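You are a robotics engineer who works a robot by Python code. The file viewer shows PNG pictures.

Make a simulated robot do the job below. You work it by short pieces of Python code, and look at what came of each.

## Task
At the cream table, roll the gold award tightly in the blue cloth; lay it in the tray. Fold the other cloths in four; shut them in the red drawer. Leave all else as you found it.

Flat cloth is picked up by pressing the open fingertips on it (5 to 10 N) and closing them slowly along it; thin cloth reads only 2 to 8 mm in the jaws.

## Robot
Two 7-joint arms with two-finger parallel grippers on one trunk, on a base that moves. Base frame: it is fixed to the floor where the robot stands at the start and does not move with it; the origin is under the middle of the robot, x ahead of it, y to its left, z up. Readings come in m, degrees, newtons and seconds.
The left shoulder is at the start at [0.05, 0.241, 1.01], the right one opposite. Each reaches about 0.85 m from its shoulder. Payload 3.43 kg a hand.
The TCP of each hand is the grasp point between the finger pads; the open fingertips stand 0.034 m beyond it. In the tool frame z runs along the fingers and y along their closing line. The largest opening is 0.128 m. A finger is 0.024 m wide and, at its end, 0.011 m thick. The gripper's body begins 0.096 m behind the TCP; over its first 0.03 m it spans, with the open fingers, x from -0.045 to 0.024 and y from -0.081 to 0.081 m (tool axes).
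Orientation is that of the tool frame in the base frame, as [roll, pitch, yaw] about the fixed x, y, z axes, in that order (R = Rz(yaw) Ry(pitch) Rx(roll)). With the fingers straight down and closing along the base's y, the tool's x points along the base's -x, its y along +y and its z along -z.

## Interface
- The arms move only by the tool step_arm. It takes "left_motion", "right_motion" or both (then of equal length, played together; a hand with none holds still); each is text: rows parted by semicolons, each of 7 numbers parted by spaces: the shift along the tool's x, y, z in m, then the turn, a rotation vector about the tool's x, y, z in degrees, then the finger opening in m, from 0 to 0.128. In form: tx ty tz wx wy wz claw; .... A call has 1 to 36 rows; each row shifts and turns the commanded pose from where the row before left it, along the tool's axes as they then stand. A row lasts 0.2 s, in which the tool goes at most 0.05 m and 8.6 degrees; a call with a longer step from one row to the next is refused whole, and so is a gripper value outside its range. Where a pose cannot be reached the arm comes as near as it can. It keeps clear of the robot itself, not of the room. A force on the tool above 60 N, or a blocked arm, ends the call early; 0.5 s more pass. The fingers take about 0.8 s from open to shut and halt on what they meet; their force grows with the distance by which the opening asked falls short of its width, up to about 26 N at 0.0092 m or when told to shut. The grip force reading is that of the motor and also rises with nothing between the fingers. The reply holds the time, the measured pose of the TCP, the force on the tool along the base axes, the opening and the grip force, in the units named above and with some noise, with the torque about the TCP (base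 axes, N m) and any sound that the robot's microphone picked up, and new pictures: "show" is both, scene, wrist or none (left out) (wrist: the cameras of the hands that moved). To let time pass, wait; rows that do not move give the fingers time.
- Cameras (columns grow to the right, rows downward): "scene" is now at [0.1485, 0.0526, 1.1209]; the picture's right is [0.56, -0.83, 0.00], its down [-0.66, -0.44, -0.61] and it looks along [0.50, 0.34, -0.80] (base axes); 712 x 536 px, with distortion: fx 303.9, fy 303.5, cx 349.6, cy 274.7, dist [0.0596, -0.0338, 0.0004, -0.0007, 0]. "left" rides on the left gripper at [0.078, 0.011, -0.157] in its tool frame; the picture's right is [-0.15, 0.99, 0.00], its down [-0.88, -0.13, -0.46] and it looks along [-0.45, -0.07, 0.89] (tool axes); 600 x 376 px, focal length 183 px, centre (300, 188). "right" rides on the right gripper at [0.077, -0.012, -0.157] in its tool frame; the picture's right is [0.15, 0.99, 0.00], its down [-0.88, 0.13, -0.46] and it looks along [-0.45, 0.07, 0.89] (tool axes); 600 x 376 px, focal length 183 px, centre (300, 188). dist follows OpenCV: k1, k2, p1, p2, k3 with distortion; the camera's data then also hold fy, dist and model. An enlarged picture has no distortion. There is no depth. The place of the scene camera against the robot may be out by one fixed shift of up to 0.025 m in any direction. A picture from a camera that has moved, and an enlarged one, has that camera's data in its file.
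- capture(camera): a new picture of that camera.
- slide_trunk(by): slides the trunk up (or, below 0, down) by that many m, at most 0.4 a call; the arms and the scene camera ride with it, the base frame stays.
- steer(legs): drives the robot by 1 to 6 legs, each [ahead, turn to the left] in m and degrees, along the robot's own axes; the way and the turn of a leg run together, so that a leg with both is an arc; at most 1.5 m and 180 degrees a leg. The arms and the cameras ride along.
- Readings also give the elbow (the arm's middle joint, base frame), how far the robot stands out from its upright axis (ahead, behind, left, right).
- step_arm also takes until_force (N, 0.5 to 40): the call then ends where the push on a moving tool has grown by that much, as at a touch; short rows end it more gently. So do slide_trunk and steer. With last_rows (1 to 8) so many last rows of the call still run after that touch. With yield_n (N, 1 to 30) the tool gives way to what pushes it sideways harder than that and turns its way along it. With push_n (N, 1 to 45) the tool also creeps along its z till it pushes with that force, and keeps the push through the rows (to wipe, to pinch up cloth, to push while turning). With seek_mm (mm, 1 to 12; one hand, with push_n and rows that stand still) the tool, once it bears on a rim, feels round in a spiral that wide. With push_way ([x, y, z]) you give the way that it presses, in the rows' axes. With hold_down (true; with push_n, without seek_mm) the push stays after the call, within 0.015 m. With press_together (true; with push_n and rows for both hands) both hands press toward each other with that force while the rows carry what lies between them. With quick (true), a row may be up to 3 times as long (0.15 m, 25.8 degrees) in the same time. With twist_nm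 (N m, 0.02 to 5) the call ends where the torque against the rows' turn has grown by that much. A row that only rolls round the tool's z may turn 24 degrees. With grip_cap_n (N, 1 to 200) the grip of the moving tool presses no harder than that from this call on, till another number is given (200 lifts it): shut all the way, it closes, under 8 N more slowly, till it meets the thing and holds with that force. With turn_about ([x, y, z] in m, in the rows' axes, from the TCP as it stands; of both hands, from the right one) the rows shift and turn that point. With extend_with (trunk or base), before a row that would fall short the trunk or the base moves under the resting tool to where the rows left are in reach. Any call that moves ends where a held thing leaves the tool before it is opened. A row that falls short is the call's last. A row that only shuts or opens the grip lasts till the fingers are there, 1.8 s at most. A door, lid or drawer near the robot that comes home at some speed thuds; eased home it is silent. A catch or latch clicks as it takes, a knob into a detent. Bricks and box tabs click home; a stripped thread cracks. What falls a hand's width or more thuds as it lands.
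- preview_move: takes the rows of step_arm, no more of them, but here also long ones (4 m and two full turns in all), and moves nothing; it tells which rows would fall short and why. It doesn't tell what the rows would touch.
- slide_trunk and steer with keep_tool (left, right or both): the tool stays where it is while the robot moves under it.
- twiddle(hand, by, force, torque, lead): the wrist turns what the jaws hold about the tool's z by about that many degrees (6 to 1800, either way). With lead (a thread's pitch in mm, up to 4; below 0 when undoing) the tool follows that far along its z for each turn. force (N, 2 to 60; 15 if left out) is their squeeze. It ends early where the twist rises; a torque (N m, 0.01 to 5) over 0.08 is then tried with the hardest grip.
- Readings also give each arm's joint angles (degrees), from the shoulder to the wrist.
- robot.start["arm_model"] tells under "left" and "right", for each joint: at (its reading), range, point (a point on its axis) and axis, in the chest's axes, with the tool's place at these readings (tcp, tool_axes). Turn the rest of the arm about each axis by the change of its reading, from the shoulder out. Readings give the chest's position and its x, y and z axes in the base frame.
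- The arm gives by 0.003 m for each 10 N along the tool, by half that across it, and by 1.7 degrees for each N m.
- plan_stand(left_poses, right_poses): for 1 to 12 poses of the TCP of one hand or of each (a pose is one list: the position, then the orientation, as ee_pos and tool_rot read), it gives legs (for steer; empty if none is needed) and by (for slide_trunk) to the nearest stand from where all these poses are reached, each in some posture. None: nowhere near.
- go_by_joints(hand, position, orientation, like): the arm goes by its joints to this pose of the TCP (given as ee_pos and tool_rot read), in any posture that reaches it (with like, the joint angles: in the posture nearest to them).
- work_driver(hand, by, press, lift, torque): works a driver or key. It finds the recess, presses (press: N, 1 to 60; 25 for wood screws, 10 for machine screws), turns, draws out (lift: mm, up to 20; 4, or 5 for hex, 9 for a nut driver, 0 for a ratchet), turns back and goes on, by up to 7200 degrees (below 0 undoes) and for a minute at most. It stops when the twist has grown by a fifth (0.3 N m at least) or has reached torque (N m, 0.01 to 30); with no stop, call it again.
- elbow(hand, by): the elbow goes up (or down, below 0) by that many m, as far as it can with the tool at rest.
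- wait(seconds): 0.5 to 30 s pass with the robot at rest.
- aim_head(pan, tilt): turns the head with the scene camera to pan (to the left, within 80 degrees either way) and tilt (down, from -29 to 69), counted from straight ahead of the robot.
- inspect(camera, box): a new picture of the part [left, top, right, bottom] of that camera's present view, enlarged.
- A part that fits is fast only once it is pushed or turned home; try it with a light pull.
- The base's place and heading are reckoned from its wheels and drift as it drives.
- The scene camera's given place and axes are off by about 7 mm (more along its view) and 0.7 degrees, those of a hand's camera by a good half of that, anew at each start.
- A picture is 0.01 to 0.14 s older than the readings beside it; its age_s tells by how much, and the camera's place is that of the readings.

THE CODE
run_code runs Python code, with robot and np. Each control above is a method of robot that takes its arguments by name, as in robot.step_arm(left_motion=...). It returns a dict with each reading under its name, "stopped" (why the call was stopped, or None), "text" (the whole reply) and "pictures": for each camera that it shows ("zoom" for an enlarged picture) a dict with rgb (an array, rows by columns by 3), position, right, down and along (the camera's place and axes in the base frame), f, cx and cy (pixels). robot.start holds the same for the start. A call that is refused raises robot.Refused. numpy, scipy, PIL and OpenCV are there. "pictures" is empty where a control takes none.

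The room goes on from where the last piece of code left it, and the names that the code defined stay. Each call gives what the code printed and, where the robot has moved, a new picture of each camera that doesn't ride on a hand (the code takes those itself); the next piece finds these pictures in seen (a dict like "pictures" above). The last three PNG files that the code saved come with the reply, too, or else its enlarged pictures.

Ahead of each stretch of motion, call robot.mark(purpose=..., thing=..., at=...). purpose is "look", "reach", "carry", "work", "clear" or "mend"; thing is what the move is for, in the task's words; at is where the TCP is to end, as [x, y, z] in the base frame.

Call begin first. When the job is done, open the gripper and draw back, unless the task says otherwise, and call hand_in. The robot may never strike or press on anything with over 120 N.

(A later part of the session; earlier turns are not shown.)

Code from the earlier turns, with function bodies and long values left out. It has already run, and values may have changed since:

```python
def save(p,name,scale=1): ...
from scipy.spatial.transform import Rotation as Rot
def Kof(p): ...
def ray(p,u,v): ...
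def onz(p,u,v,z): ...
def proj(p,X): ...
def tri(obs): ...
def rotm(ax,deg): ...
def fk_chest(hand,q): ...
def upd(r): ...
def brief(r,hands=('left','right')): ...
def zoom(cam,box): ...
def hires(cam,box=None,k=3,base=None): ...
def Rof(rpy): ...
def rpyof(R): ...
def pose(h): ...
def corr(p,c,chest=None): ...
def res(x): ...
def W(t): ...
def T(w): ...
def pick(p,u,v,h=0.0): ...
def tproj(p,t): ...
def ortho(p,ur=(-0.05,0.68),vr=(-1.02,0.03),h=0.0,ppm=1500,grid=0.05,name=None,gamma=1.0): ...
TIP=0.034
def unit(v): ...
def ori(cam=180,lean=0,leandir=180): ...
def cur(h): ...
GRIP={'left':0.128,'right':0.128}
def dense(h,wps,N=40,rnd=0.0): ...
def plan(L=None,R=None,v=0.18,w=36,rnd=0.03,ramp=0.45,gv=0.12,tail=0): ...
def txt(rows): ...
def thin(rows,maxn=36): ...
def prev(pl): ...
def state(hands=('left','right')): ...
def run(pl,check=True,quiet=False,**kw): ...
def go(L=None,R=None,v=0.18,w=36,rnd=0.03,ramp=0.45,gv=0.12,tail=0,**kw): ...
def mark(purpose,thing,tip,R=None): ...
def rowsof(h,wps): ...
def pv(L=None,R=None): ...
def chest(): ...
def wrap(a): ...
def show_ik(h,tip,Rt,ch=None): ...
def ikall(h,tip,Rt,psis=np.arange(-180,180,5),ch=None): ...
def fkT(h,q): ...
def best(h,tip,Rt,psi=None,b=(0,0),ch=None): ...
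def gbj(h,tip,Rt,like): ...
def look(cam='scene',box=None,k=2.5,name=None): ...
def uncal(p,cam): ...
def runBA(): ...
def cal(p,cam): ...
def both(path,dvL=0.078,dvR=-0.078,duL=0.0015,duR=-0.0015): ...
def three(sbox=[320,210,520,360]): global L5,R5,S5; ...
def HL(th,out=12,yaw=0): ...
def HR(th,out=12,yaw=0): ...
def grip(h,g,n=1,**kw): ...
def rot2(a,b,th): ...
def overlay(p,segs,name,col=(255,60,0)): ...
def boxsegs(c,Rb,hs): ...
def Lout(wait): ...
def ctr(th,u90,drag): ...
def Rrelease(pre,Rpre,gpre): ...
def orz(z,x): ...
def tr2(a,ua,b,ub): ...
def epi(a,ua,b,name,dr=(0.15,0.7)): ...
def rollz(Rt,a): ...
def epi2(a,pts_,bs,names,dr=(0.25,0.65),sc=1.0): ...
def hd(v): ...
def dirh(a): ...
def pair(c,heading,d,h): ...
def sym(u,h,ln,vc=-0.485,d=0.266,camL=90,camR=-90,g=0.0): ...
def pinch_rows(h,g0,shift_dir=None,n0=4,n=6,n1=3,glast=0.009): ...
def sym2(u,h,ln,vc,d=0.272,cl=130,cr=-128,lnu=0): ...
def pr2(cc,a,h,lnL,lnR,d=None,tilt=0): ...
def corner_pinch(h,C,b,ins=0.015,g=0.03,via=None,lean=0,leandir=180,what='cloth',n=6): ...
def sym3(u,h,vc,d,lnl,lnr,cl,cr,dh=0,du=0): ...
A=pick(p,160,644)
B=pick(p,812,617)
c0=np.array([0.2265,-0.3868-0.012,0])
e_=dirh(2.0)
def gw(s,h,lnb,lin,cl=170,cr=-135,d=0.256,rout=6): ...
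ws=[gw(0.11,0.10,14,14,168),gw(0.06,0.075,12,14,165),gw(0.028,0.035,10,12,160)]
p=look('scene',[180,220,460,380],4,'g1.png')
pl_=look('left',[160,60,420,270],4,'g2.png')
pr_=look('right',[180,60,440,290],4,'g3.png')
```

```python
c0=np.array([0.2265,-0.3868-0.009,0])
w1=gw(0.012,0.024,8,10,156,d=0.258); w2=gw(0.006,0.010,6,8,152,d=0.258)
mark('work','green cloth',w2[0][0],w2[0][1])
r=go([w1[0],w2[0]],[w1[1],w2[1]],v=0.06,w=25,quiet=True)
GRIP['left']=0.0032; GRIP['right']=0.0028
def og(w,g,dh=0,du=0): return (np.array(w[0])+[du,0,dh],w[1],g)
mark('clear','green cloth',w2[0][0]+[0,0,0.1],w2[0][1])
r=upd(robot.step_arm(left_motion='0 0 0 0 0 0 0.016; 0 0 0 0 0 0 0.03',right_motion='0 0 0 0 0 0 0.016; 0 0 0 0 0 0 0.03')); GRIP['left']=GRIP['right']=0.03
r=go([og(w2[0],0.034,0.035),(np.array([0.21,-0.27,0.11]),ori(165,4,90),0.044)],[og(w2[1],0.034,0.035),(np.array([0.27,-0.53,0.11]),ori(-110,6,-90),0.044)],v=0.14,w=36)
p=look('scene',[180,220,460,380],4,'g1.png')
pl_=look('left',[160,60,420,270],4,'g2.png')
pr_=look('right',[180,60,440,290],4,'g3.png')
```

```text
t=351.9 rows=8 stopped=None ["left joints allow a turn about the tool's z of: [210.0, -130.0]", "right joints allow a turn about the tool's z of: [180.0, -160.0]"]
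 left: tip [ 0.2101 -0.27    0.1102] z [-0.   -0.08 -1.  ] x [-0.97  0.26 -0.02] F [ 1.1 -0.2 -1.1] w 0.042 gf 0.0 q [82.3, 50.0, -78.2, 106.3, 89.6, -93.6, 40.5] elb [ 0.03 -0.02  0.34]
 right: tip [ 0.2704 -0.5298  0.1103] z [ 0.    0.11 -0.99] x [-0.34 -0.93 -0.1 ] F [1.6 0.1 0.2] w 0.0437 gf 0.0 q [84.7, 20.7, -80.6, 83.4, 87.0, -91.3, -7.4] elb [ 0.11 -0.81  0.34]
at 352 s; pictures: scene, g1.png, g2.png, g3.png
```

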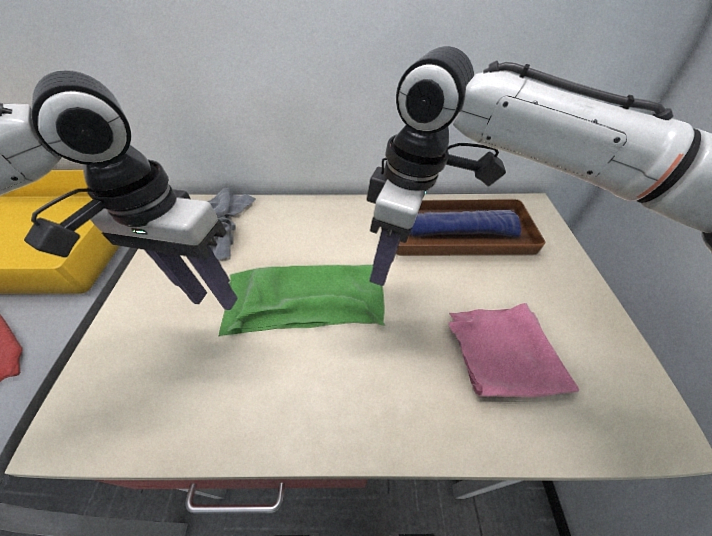

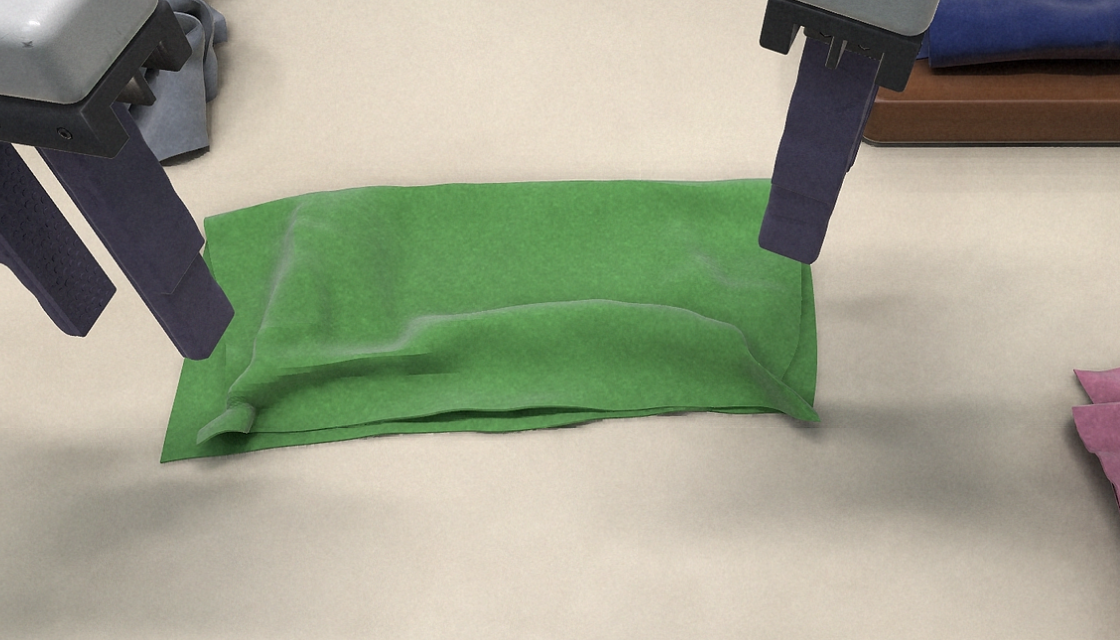

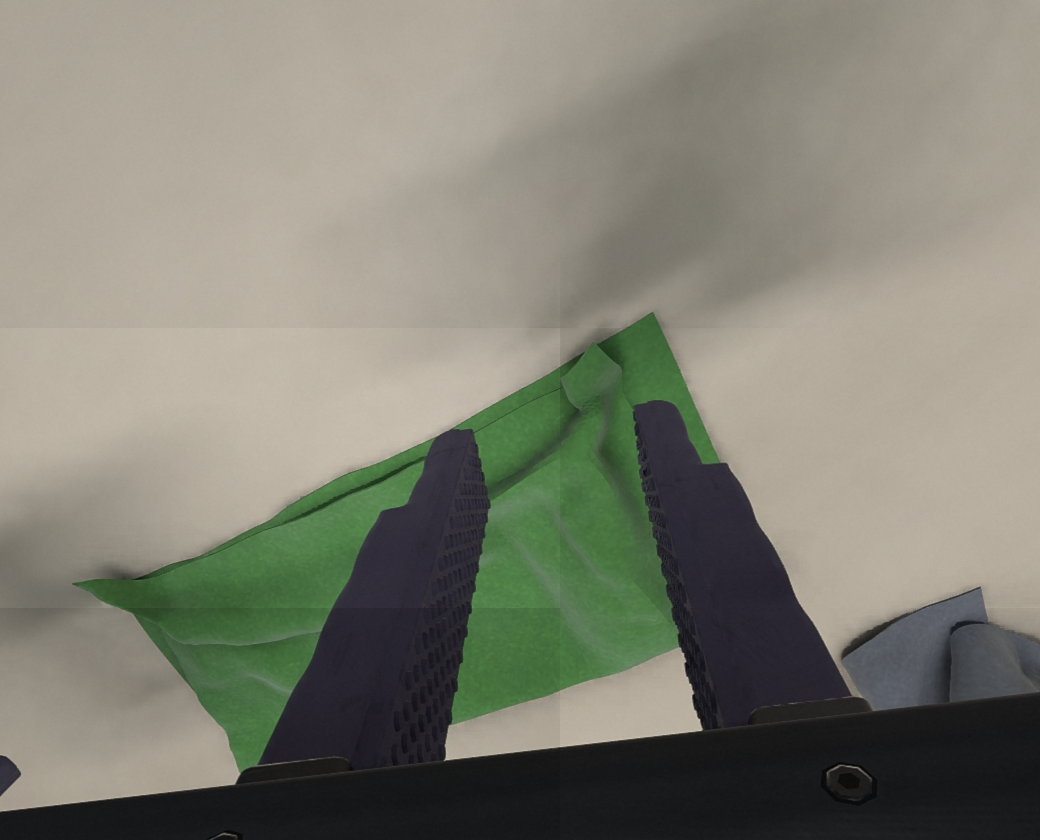

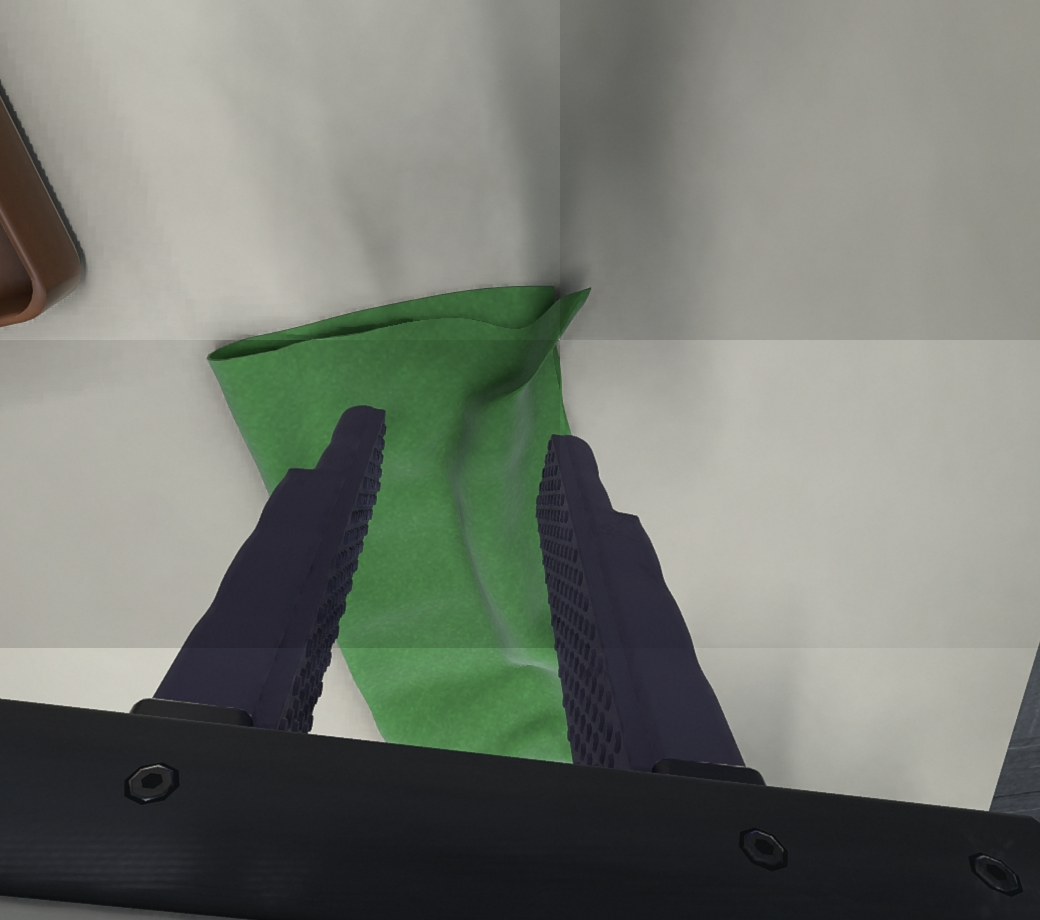

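```python
NL=pick(p,161,462); FL=pick(p,205,219,0.003); NR=pick(pr_,556,288); FR=pick(pr_,208,358,0.005)
print(NL,FL,NR,FR, 'top L corner',pick(pl_,595,343,0.01),'near mid',pick(p,490,432),'far mid',pick(p,500,182,0.008))
ortho(p,(0.15,0.45),(-0.6,-0.17),0.004,2500,0.05,'g1.png')
def lean_all(wp,ang,d):
    return (wp[0],rotm(dirh(d+90),ang)@wp[1],wp[2])
print(rotm(dirh(0),10)@np.array([0,0,-1.]), ori(0,10,-90)[:,2])
```

```text
[ 0.2097 -0.2392 -0.    ] [ 0.3515 -0.2249  0.003 ] [ 0.2332 -0.5382  0.    ] [ 0.3756 -0.5407  0.005 ] top L corner [ 0.2101 -0.2625  0.01  ] near mid [ 0.2248 -0.3881  0.    ] far mid [ 0.3725 -0.3798  0.008 ]
[ 0.      0.1736 -0.9848] [-0.      0.1736 -0.9848]
at 352 s; pictures: g1.png
```

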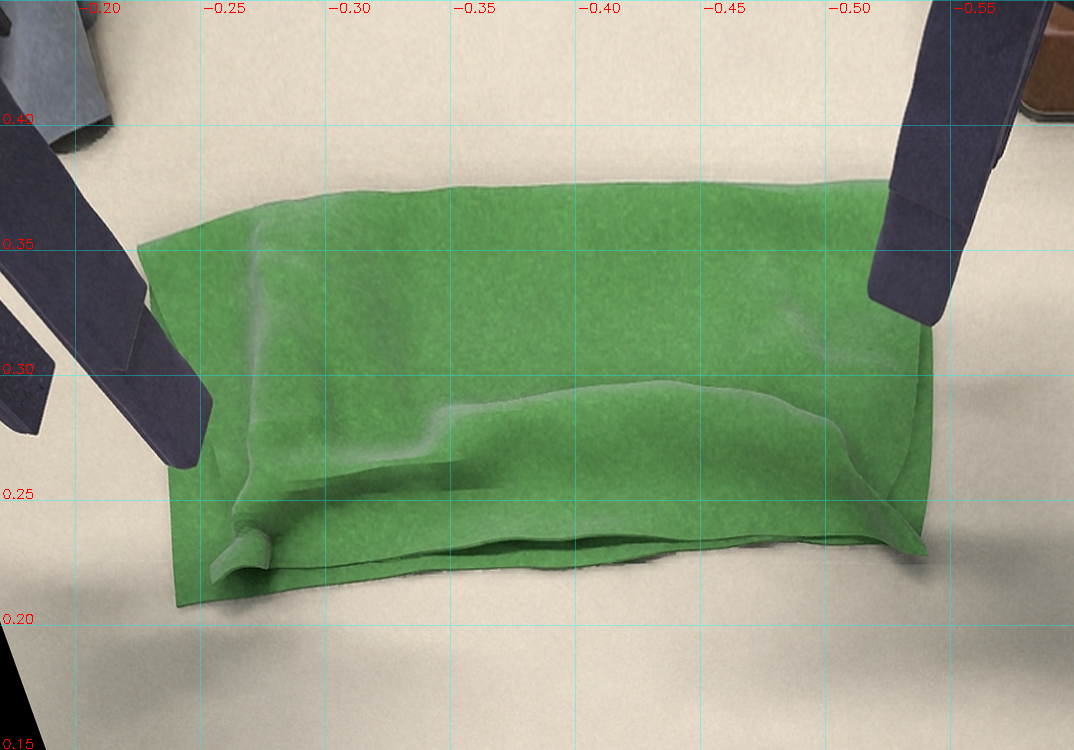

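```python
def chain(L,R):
    out={}
    for h,wps in(('left',L),('right',R)):
        if wps is None: continue
        t0,R0=cur(h); pp=t0-TIP*R0[:,2]; Rp=R0; rows=[]
        for t,Rm,g in wps:
            tcp=np.array(t,float)-TIP*Rm[:,2]
            rows.append(np.r_[Rp.T@(tcp-pp),np.degrees(Rot.from_matrix(Rp.T@Rm).as_rotvec()),g if g is not None else 0.02]); pp,Rp=tcp,Rm
        out[h]=np.array(rows)
    return prev(out)
def tl(w,ang): return tuple((x[0],rotm(dirh(0),ang)@x[1],x[2]) for x in w)   # tips to the left
D2=0.113; cc=np.array([0.2995,-0.386])
def gg(w,g): return tuple((x[0],x[1],g) for x in w)
for vp,lt in((-0.18,12),(-0.21,10),(-0.24,8)):
    seq=[gg(pr2(cc,3,0.05,4,8,d=0.15),0.044),gg(pr2(cc,3,0.005,4,8),0.044),pr2(cc,3,0.08,4,8),pr2(cc+[-0.02,0.02],25,0.165,5,7),
         tl(pr2([0.25,(vp-0.386)/2],60,0.17,6,6),lt/2),tl(pr2([0.235,vp],90,0.155,6,6,tilt=8),lt),tl(pr2([0.165,vp],90,0.117,6,6,tilt=16),lt),tl(pr2([0.107,vp],90,0.07,6,6,tilt=20),lt),tl(pr2([0.07,vp],90,0.024,6,6,tilt=20),lt)]
    print(vp,chain([s[0] for s in seq],[s[1] for s in seq])[:900])
```

```text
-0.18 left hand would fall short: row 9 (row 9: joint 4 at its end (1 is at the shoulder); short by 0.056 m and 0.0 degrees; the last pose is in reach with the trunk moved by 0.05 m; with extend_with the robot looks for a place from which the rows are in reach)
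right hand would fall short: row 6, 8, 9 (row 6: the arm would meet the robot's body; short by 0.01 m and 3.0 degrees; no clear posture reaches the last pose from here; it does with the base -0.1 m ahead and 0.0 to the left; it does with the tool turned by [-4.0, 14.0, 5.0] degrees about the base axes; with extend_with the robot looks for a place from which the rows are in reach)
-0.21 left hand would fall short: row 8, 9 (row 8: joint 4 at its end (1 is at the shoulder); short by 0.009 m and 1.0 degrees; the last pose is in reach with the trunk moved by 0.05 m; with extend_with the robot looks for a place from which the rows are in reach)
-0.24 left hand would fall short: row 8, 9 (row 8: joint 4 at its end (1 is at the shoulder); short by 0.017 m and 1.0 degrees; the last pose is in reach with the trunk moved by -0.25 m; with extend_with the robot looks for a place from which the rows are in reach)
at 352 s; pictures: scene
```

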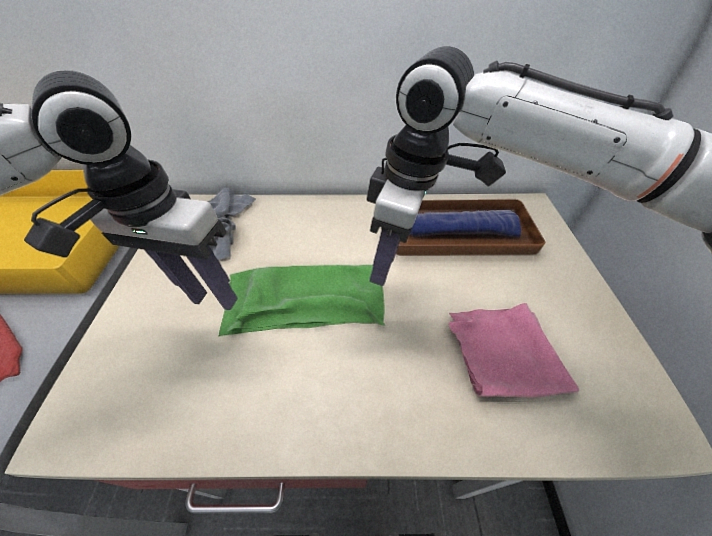

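```python
def tlr(w,ang,a): return tuple((x[0],rotm(dirh(0),ang)@x[1],x[2]) for x in w)
for vp,lt,uf,tt in((-0.21,10,0.085,12),(-0.20,10,0.09,12),(-0.21,10,0.075,8)):
    seq=[gg(pr2(cc,183,0.05,12,0,d=0.15),0.044),gg(pr2(cc,183,0.005,12,0),0.044),pr2(cc,183,0.08,12,0),pr2(cc+[-0.02,0.02],155,0.165,9,3),
         tl(pr2([0.26,(vp-0.386)/2],120,0.17,6,6),lt/2),tl(pr2([uf+0.165,vp],90,0.155,6,6,tilt=8),lt),tl(pr2([uf+0.095,vp],90,0.117,6,6,tilt=tt),lt),tl(pr2([uf+0.037,vp],90,0.07,6,6,tilt=tt),lt),tl(pr2([uf,vp],90,0.024,6,6,tilt=tt),lt),tl(pr2([uf-0.005,vp],90,0.08,6,6,tilt=tt/3),lt)]
    print(vp,chain([s[0] for s in seq],[s[1] for s in seq])[:900])
```

```text
-0.21 right hand would fall short: row 1, 2, 3, 4, 5 (row 1: the arm would meet the robot's body; short by 0.058 m and 33.0 degrees; another posture of the arm reaches the last pose; with extend_with the robot looks for a place from which the rows are in reach)
-0.2 right hand would fall short: row 1, 2, 3, 4, 5 (row 1: the arm would meet the robot's body; short by 0.058 m and 33.0 degrees; another posture of the arm reaches the last pose; with extend_with the robot looks for a place from which the rows are in reach)
-0.21 right hand would fall short: row 1, 2, 3, 4, 5 (row 1: the arm would meet the robot's body; short by 0.058 m and 33.0 degrees; another posture of the arm reaches the last pose; with extend_with the robot looks for a place from which the rows are in reach)
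at 352 s; pictures: scene
```

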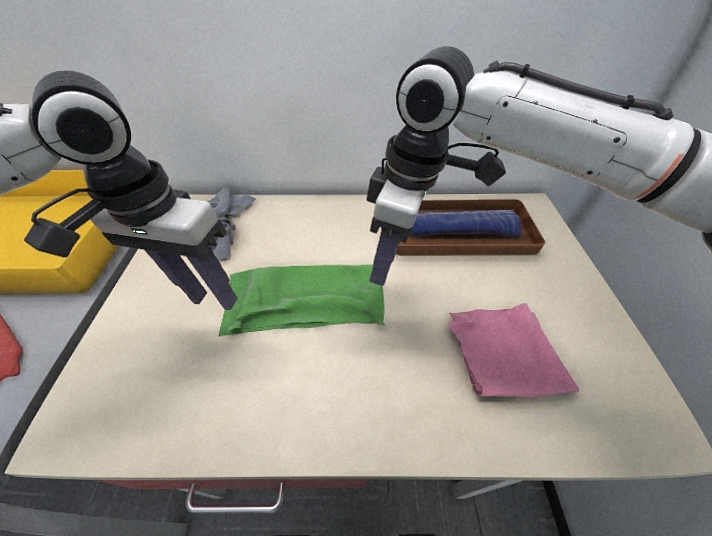

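```python
for vp,lt,uf,tt in((-0.21,10,0.085,12),(-0.20,10,0.09,12),(-0.21,10,0.075,8)):
    seq=[gg(pr2(cc,3,0.05,4,8,d=0.15),0.044),gg(pr2(cc,3,0.005,4,8),0.044),pr2(cc,3,0.08,4,8),pr2(cc+[-0.02,0.02],25,0.165,5,7),
         tl(pr2([0.26,(vp-0.386)/2],60,0.17,6,6),lt/2),tl(pr2([uf+0.165,vp],90,0.155,6,6,tilt=8),lt),tl(pr2([uf+0.095,vp],90,0.117,6,6,tilt=tt),lt),tl(pr2([uf+0.037,vp],90,0.07,6,6,tilt=tt),lt),tl(pr2([uf,vp],90,0.024,6,6,tilt=tt),lt),tl(pr2([uf-0.005,vp],90,0.08,6,6,tilt=tt/3),lt)]
    print(vp,chain([s[0] for s in seq],[s[1] for s in seq])[:900])
# approach
La=[(np.array([0.31,-0.29,0.10]),ori(80,4,60),0.044),gg(pr2(cc,3,0.045,4,8,d=0.125),0.044)[0],gg(pr2(cc,3,0.007,4,8),0.044)[0]]
Ra=[(np.array([0.225,-0.46,0.10]),ori(-150,8,-130),0.044),gg(pr2(cc,3,0.045,4,8,d=0.125),0.044)[1],gg(pr2(cc,3,0.007,4,8),0.044)[1]]
pl=plan(La,Ra,[0.17,0.15,0.07],40,0.025); print(len(pl['left']),prev(pl))
```

```text
-0.21 every row is in reach
-0.2 every row is in reach
-0.21 every row is in reach
26 every row is in reach
at 352 s; pictures: scene
```

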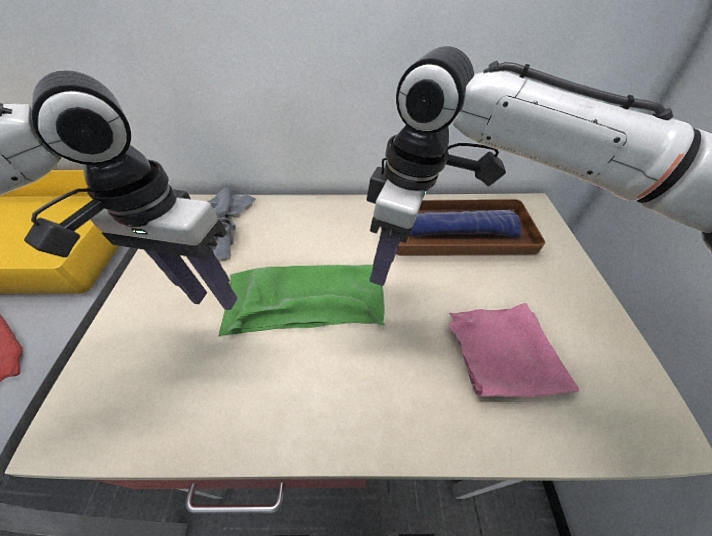

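```python
mark('reach','green cloth',La[-1][0],La[-1][1])
r=run(pl,quiet=True); state()
mark('work','green cloth',La[-1][0],La[-1][1])
r=run({'left':pinch_rows('left',0.044,n0=5),'right':pinch_rows('right',0.044,n0=5)},push_n=8); GRIP['left']=GRIP['right']=0.0
pl_=look('left',[160,60,440,270],4,'g2.png')
pr_=look('right',[160,60,440,270],4,'g3.png')
```

```text
left: tip [ 0.3566 -0.3838  0.0102] z [-0.07 -0.01 -1.  ] x [ 1.    0.05 -0.07] F [ 0.5 -1.1  6.8] w 0.0423 gf 0.2 q [79.2, 6.0, -85.3, 41.1, 82.7, -87.1, -142.4] elb [ 0.12 -0.23  0.31]
 right: tip [ 0.2422 -0.3895  0.0074] z [ 0.14  0.01 -0.99] x [-0.99 -0.06 -0.14] F [ 2.6 -1.3 -0.4] w 0.0437 gf 0.1 q [76.8, -4.7, -90.6, 70.7, 69.9, -83.9, 73.6] elb [ 0.12 -0.68  0.3 ]
t=362.4 rows=14 stopped=None ["left joints allow a turn about the tool's z of: [30.0, -320.0]", "right joints allow a turn about the tool's z of: [110.0, -240.0]"]
 left: tip [ 0.3558 -0.3831  0.0015] z [-0.06 -0.   -1.  ] x [ 1.    0.05 -0.06] F [-0.3 -0.2  8.5] w 0.0024 gf 26.1 q [78.3, 5.6, -85.4, 40.4, 82.0, -86.5, -142.9] elb [ 0.12 -0.23  0.31]
 right: tip [ 0.2431 -0.3884  0.0024] z [ 0.14  0.01 -0.99] x [-0.99 -0.06 -0.14] F [-0.2  1.9  8.4] w 0.007 gf 15.7 q [76.1, -5.0, -90.6, 69.7, 69.5, -83.4, 73.1] elb [ 0.11 -0.68  0.3 ]
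at 362 s; pictures: scene, g2.png, g3.png
```

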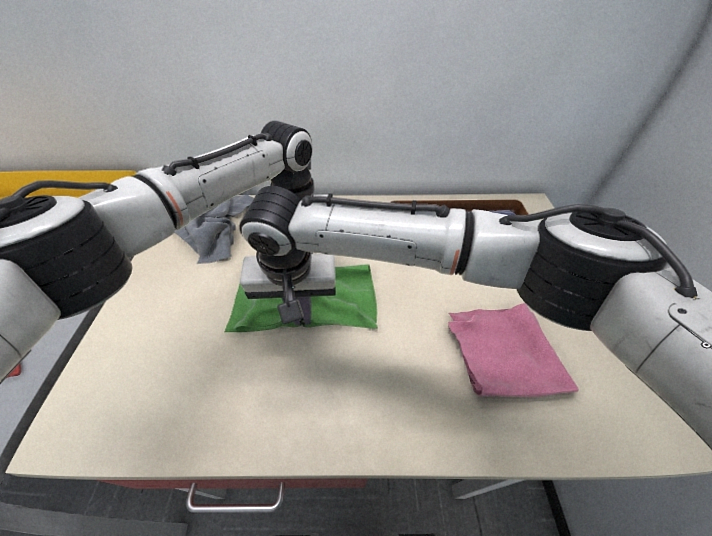

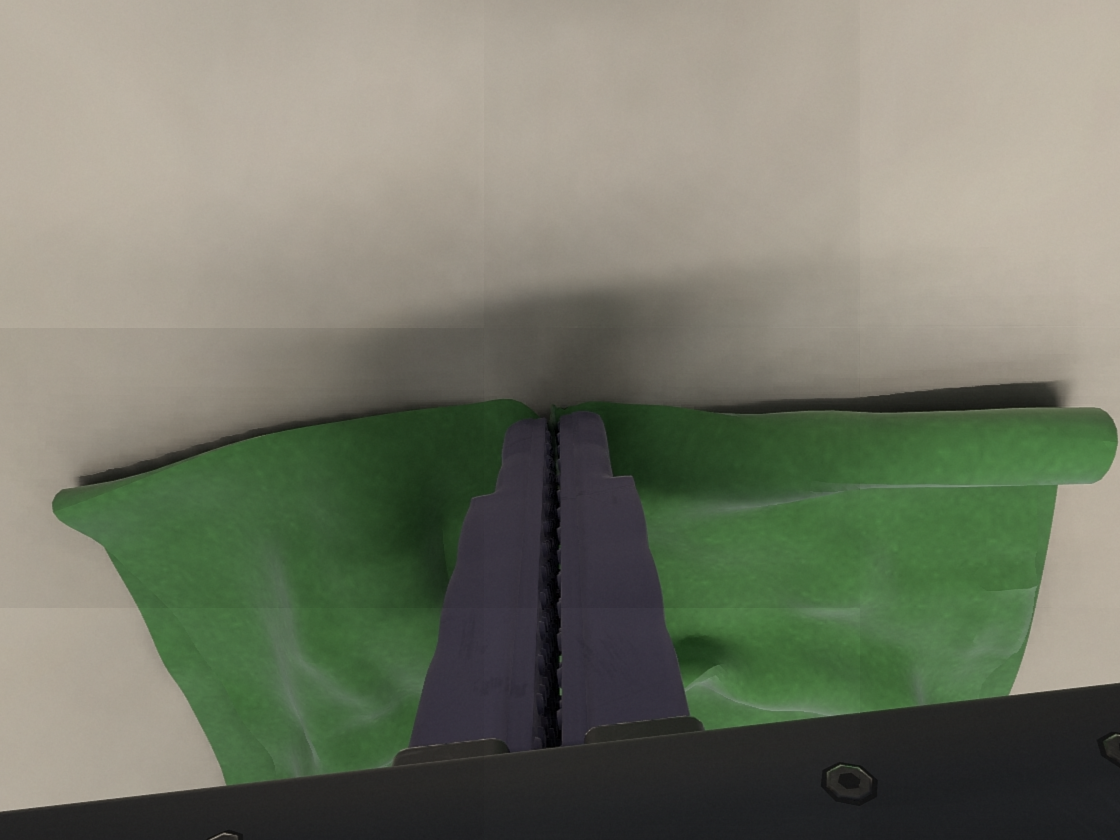

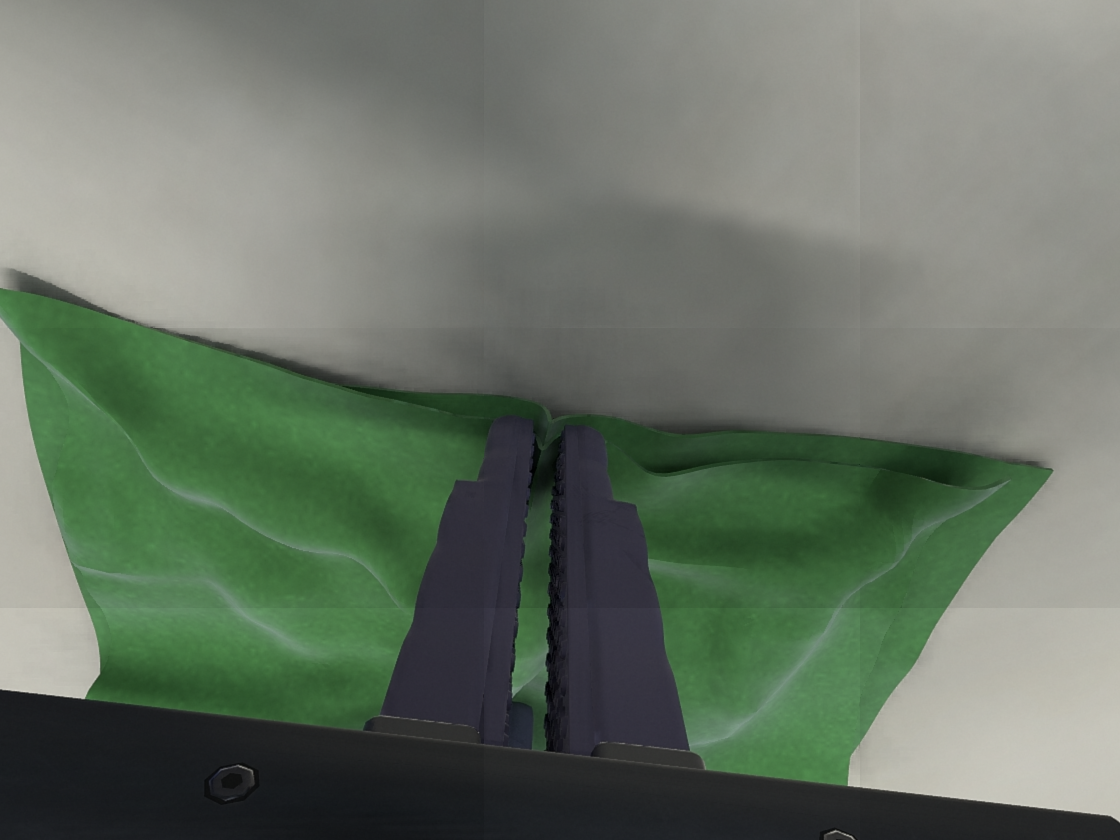

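```python
vp,lt,uf,tt=-0.205,10,0.085,12
seq=[pr2(cc,3,0.08,4,8),pr2(cc+[-0.02,0.02],25,0.17,5,7),tl(pr2([0.26,(vp-0.386)/2],60,0.18,6,6),lt/2),tl(pr2([uf+0.18,vp],90,0.175,6,6,tilt=6),lt)]
mark('work','green cloth',seq[-1][0][0],seq[-1][0][1])
r=go([s[0] for s in seq],[s[1] for s in seq],v=0.12,w=30)
p=look('scene',[100,150,380,400],4,'g1.png')
pl_=look('left',[160,60,440,290],3,'g2.png')
pr_=look('right',[160,60,440,290],3,'g3.png')
```

```text
PREVIEW: right hand would fall short: row 20 (row 20: the arm would meet the robot's body; short by 0.007 m and 2.0 degrees; no clear posture reaches the last pose from here; with extend_with the robot looks for a place from which the rows are in reach)
Traceback (most recent call last):
  File "code105", line 5, in <module>
    r=go([s[0] for s in seq],[s[1] for s in seq],v=0.12,w=30)
  File "code13", line 76, in go
    def go(L=None,R=None,v=0.18,w=36,rnd=0.03,ramp=0.45,gv=0.12,tail=0,**kw): return run(plan(L,R,v,w,rnd,ramp,gv,tail),**kw)
                                                                                     ~~~^^^^^^^^^^^^^^^^^^^^^^^^^^^^^^^^^^^^^
  File "code13", line 67, in run
    if not t.startswith('every row is in reach'): print('PREVIEW:',t); raise RuntimeError('not run')
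                                                                       ^^^^^^^^^^^^^^^^^^^^^^^^^^^^^
RuntimeError: not run
at 362 s; pictures: scene
```

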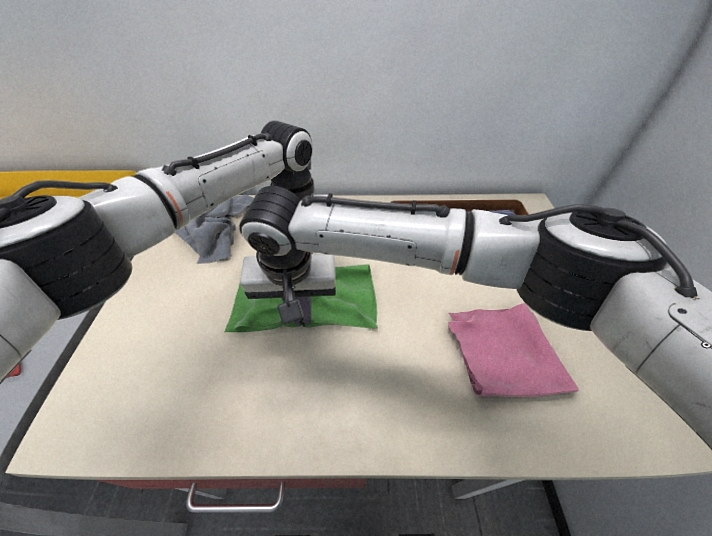

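```python
vp,lt,uf,tt=-0.22,11,0.08,12
seq=[pr2(cc,3,0.08,4,8),pr2(cc+[-0.02,0.02],25,0.17,5,7),tl(pr2([0.26,(vp-0.386)/2],60,0.178,6,6),lt/2),tl(pr2([uf+0.175,vp],90,0.17,6,6,tilt=7),lt)]
mark('work','green cloth',seq[-1][0][0],seq[-1][0][1])
r=go([s[0] for s in seq],[s[1] for s in seq],v=0.12,w=30)
p=look('scene',[100,150,380,400],4,'g1.png')
pl_=look('left',[160,60,440,290],3,'g2.png')
pr_=look('right',[160,60,440,290],3,'g3.png')
```

```text
t=367.0 rows=21 stopped=None ["left joints allow a turn about the tool's z of: [120.0, -220.0]", "right joints allow a turn about the tool's z of: [190.0, -150.0]"]
 left: tip [ 0.2545 -0.1635  0.166 ] z [ 0.11  0.09 -0.99] x [0.01 1.   0.09] F [ 1.4 -2.1  0.5] w 0.0021 gf 25.6 q [87.0, 55.7, -75.1, 101.0, 82.4, -101.5, -47.9] elb [0.   0.   0.37]
 right: tip [ 0.2559 -0.2765  0.1656] z [ 0.13  0.29 -0.95] x [ 0.01 -0.96 -0.29] F [3.1 1.  0. ] w 0.0042 gf 25.7 q [88.4, -13.8, -76.9, 59.1, 79.8, -82.3, -17.5] elb [ 0.11 -0.63  0.37]
at 368 s; pictures: scene, g1.png, g2.png, g3.png
```

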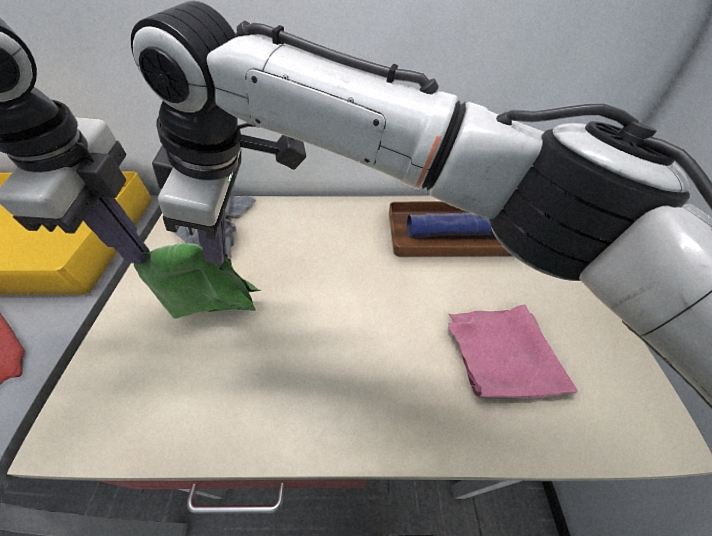

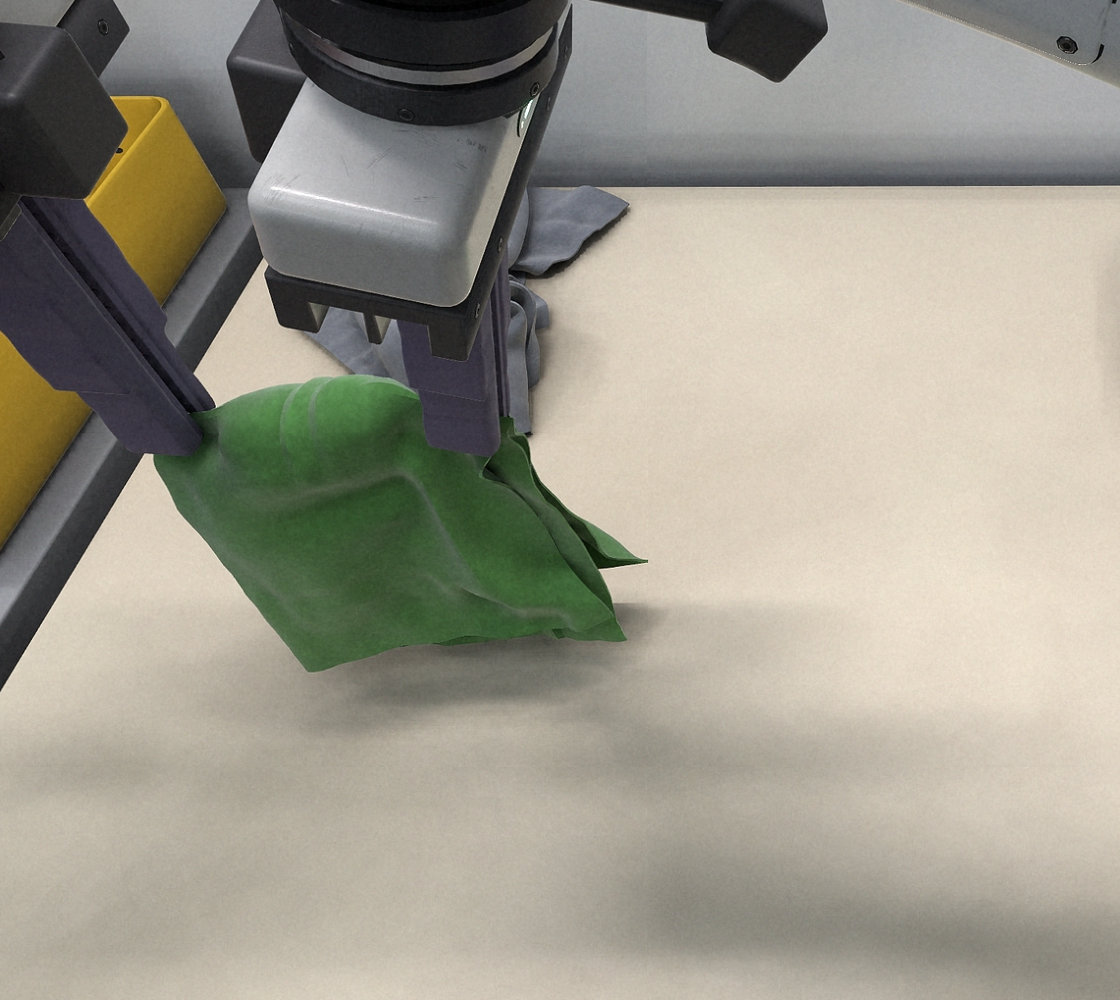

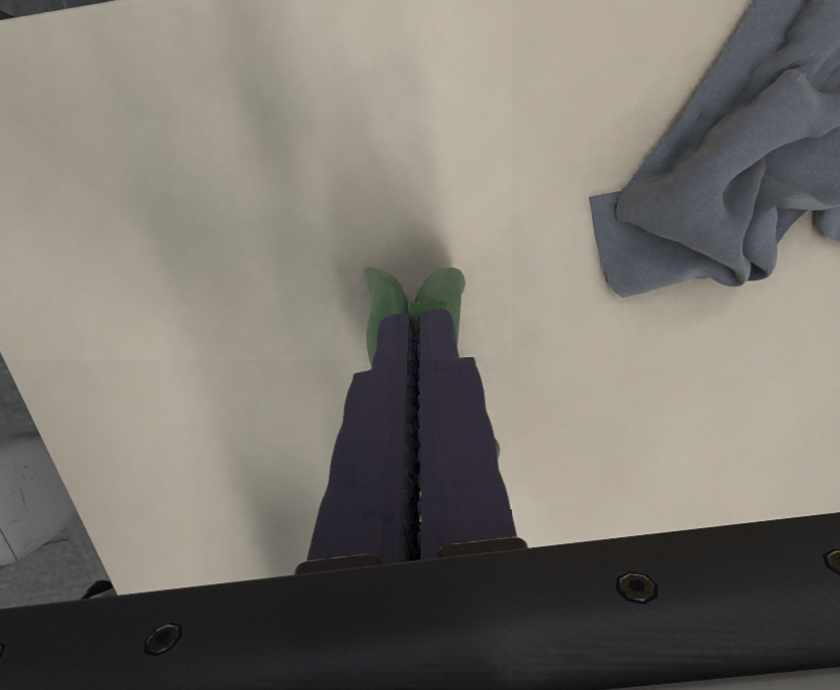

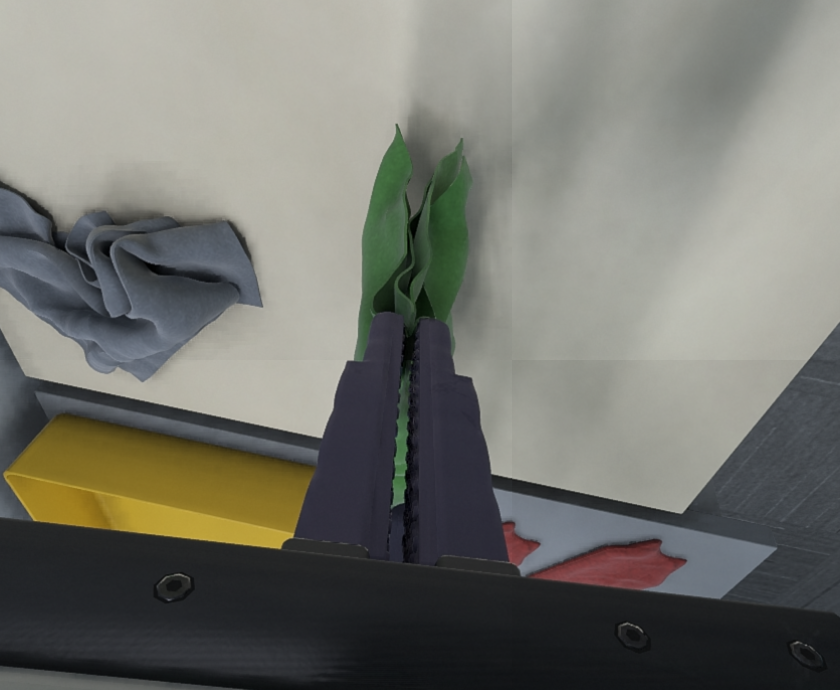

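```python
GL3=look('left',[340,20,520,180],6,'g2.png'); GR3=look('right',[130,100,270,200],6,'g3.png')
seq=[tl(pr2([uf+0.15,vp],90,0.145,6,6,tilt=9),lt),tl(pr2([uf+0.095,vp],90,0.117,6,6,tilt=tt),lt),tl(pr2([uf+0.037,vp],90,0.07,6,6,tilt=tt),lt),tl(pr2([uf,vp],90,0.026,6,6,tilt=tt),lt)]
mark('carry','green cloth',seq[-1][0][0],seq[-1][0][1])
r=go([s[0] for s in seq],[s[1] for s in seq],v=0.11,w=30)
p=look('scene',[20,240,320,480],4,'g1.png')
```

```text
t=371.1 rows=13 stopped=None ["left joints allow a turn about the tool's z of: [140.0, -200.0]", "right joints allow a turn about the tool's z of: [180.0, -180.0]"]
 left: tip [ 0.0811 -0.1635  0.0254] z [ 0.21  0.08 -0.98] x [0.02 1.   0.09] F [ 0.5 -0.3  0.6] w 0.0021 gf 26.2 q [66.6, 82.8, -87.6, 142.5, 58.5, -78.3, -28.5] elb [-0.13  0.06  0.35]
 right: tip [ 0.079  -0.2772  0.0272] z [ 0.2   0.28 -0.94] x [ 0.02 -0.96 -0.29] F [1.  1.6 2.1] w 0.0042 gf 26.1 q [76.2, -11.2, -96.7, 96.9, 59.1, -76.2, 22.4] elb [ 0.11 -0.64  0.3 ]
at 371 s; pictures: scene, g2.png, g3.png, g1.png
```

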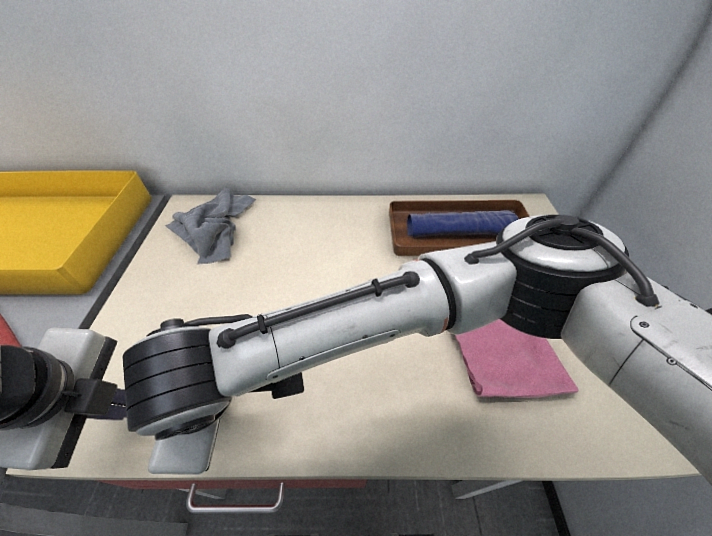

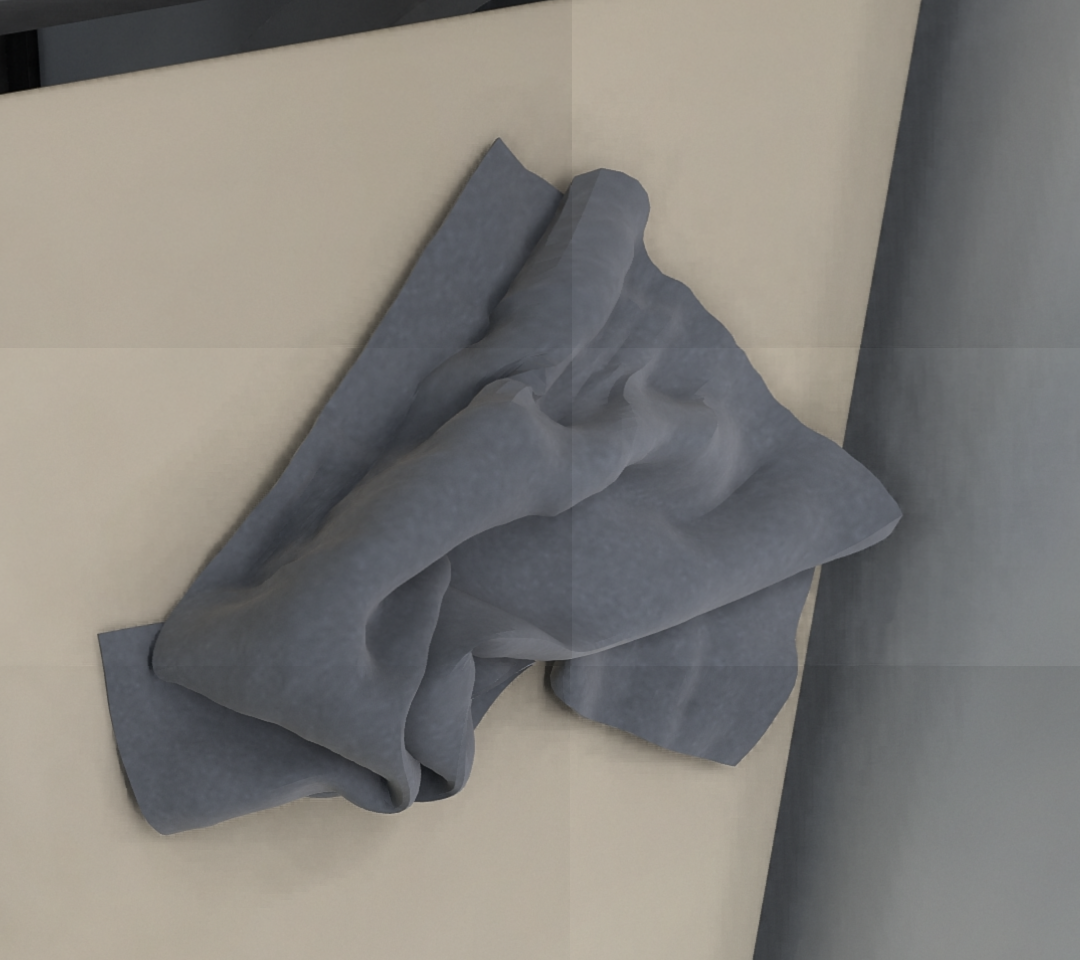

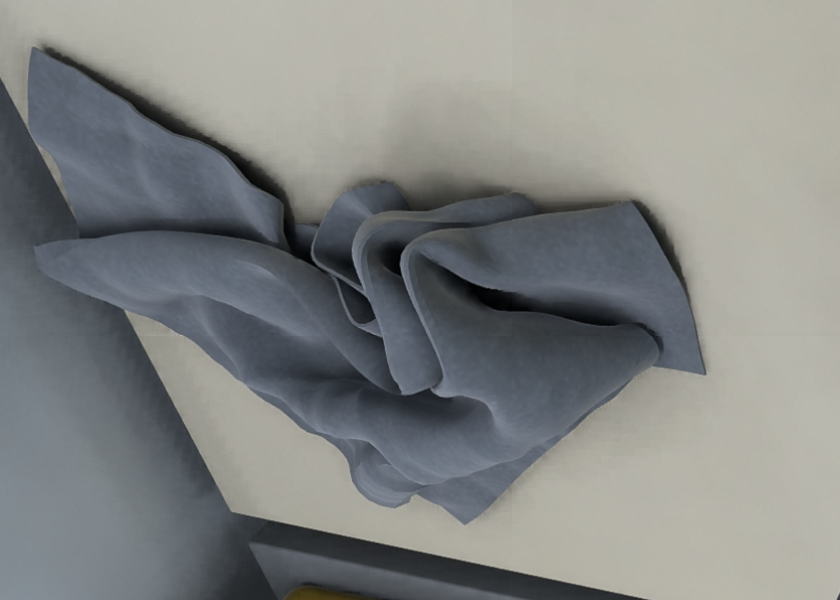

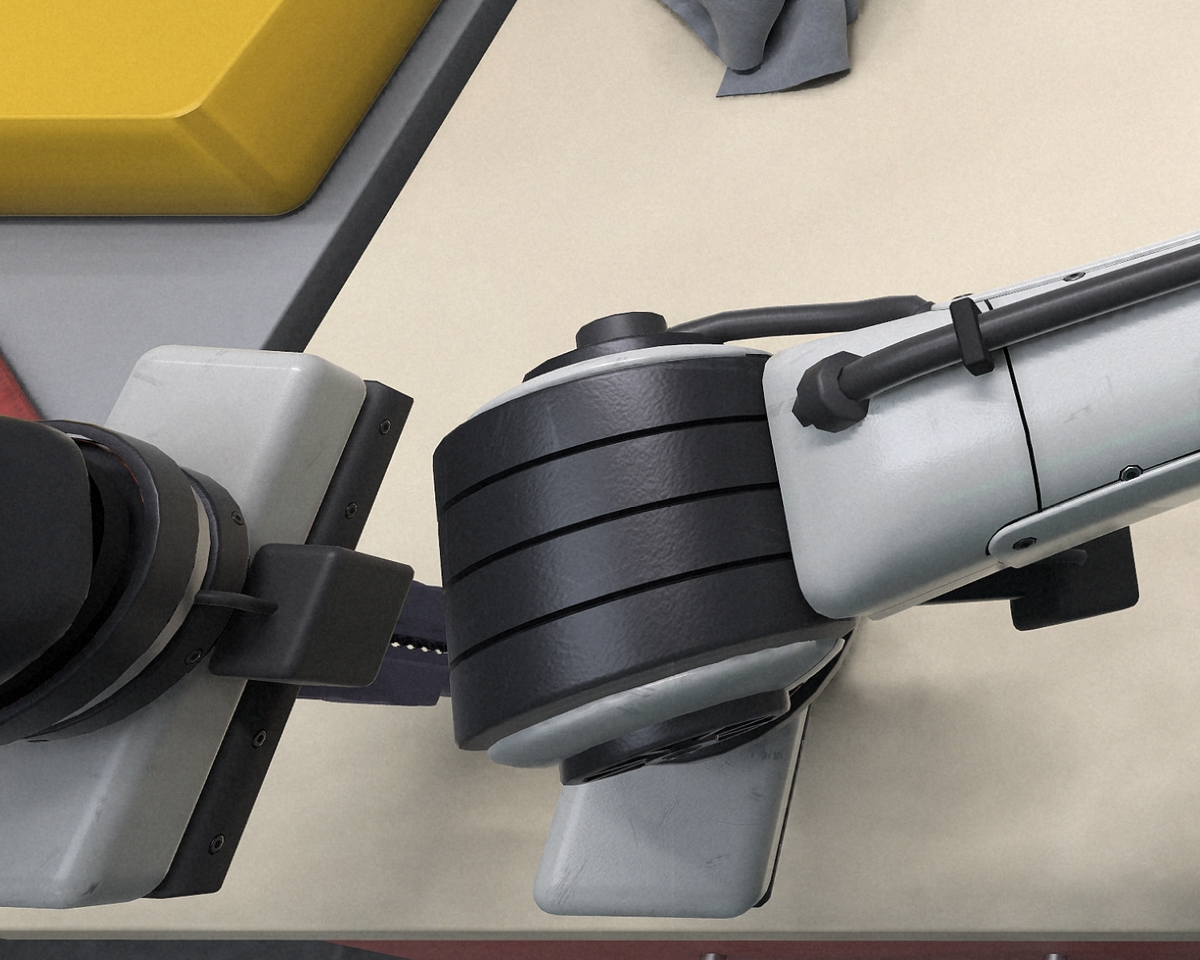

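```python
pl_=look('left',[200,60,480,290],3,'g2.png')
pr_=look('right',[120,60,400,290],3,'g3.png')
GS2=look('scene',[150,175,280,275],6,'g1.png')
```

```text
at 371 s; pictures: g2.png, g3.png, g1.png
```

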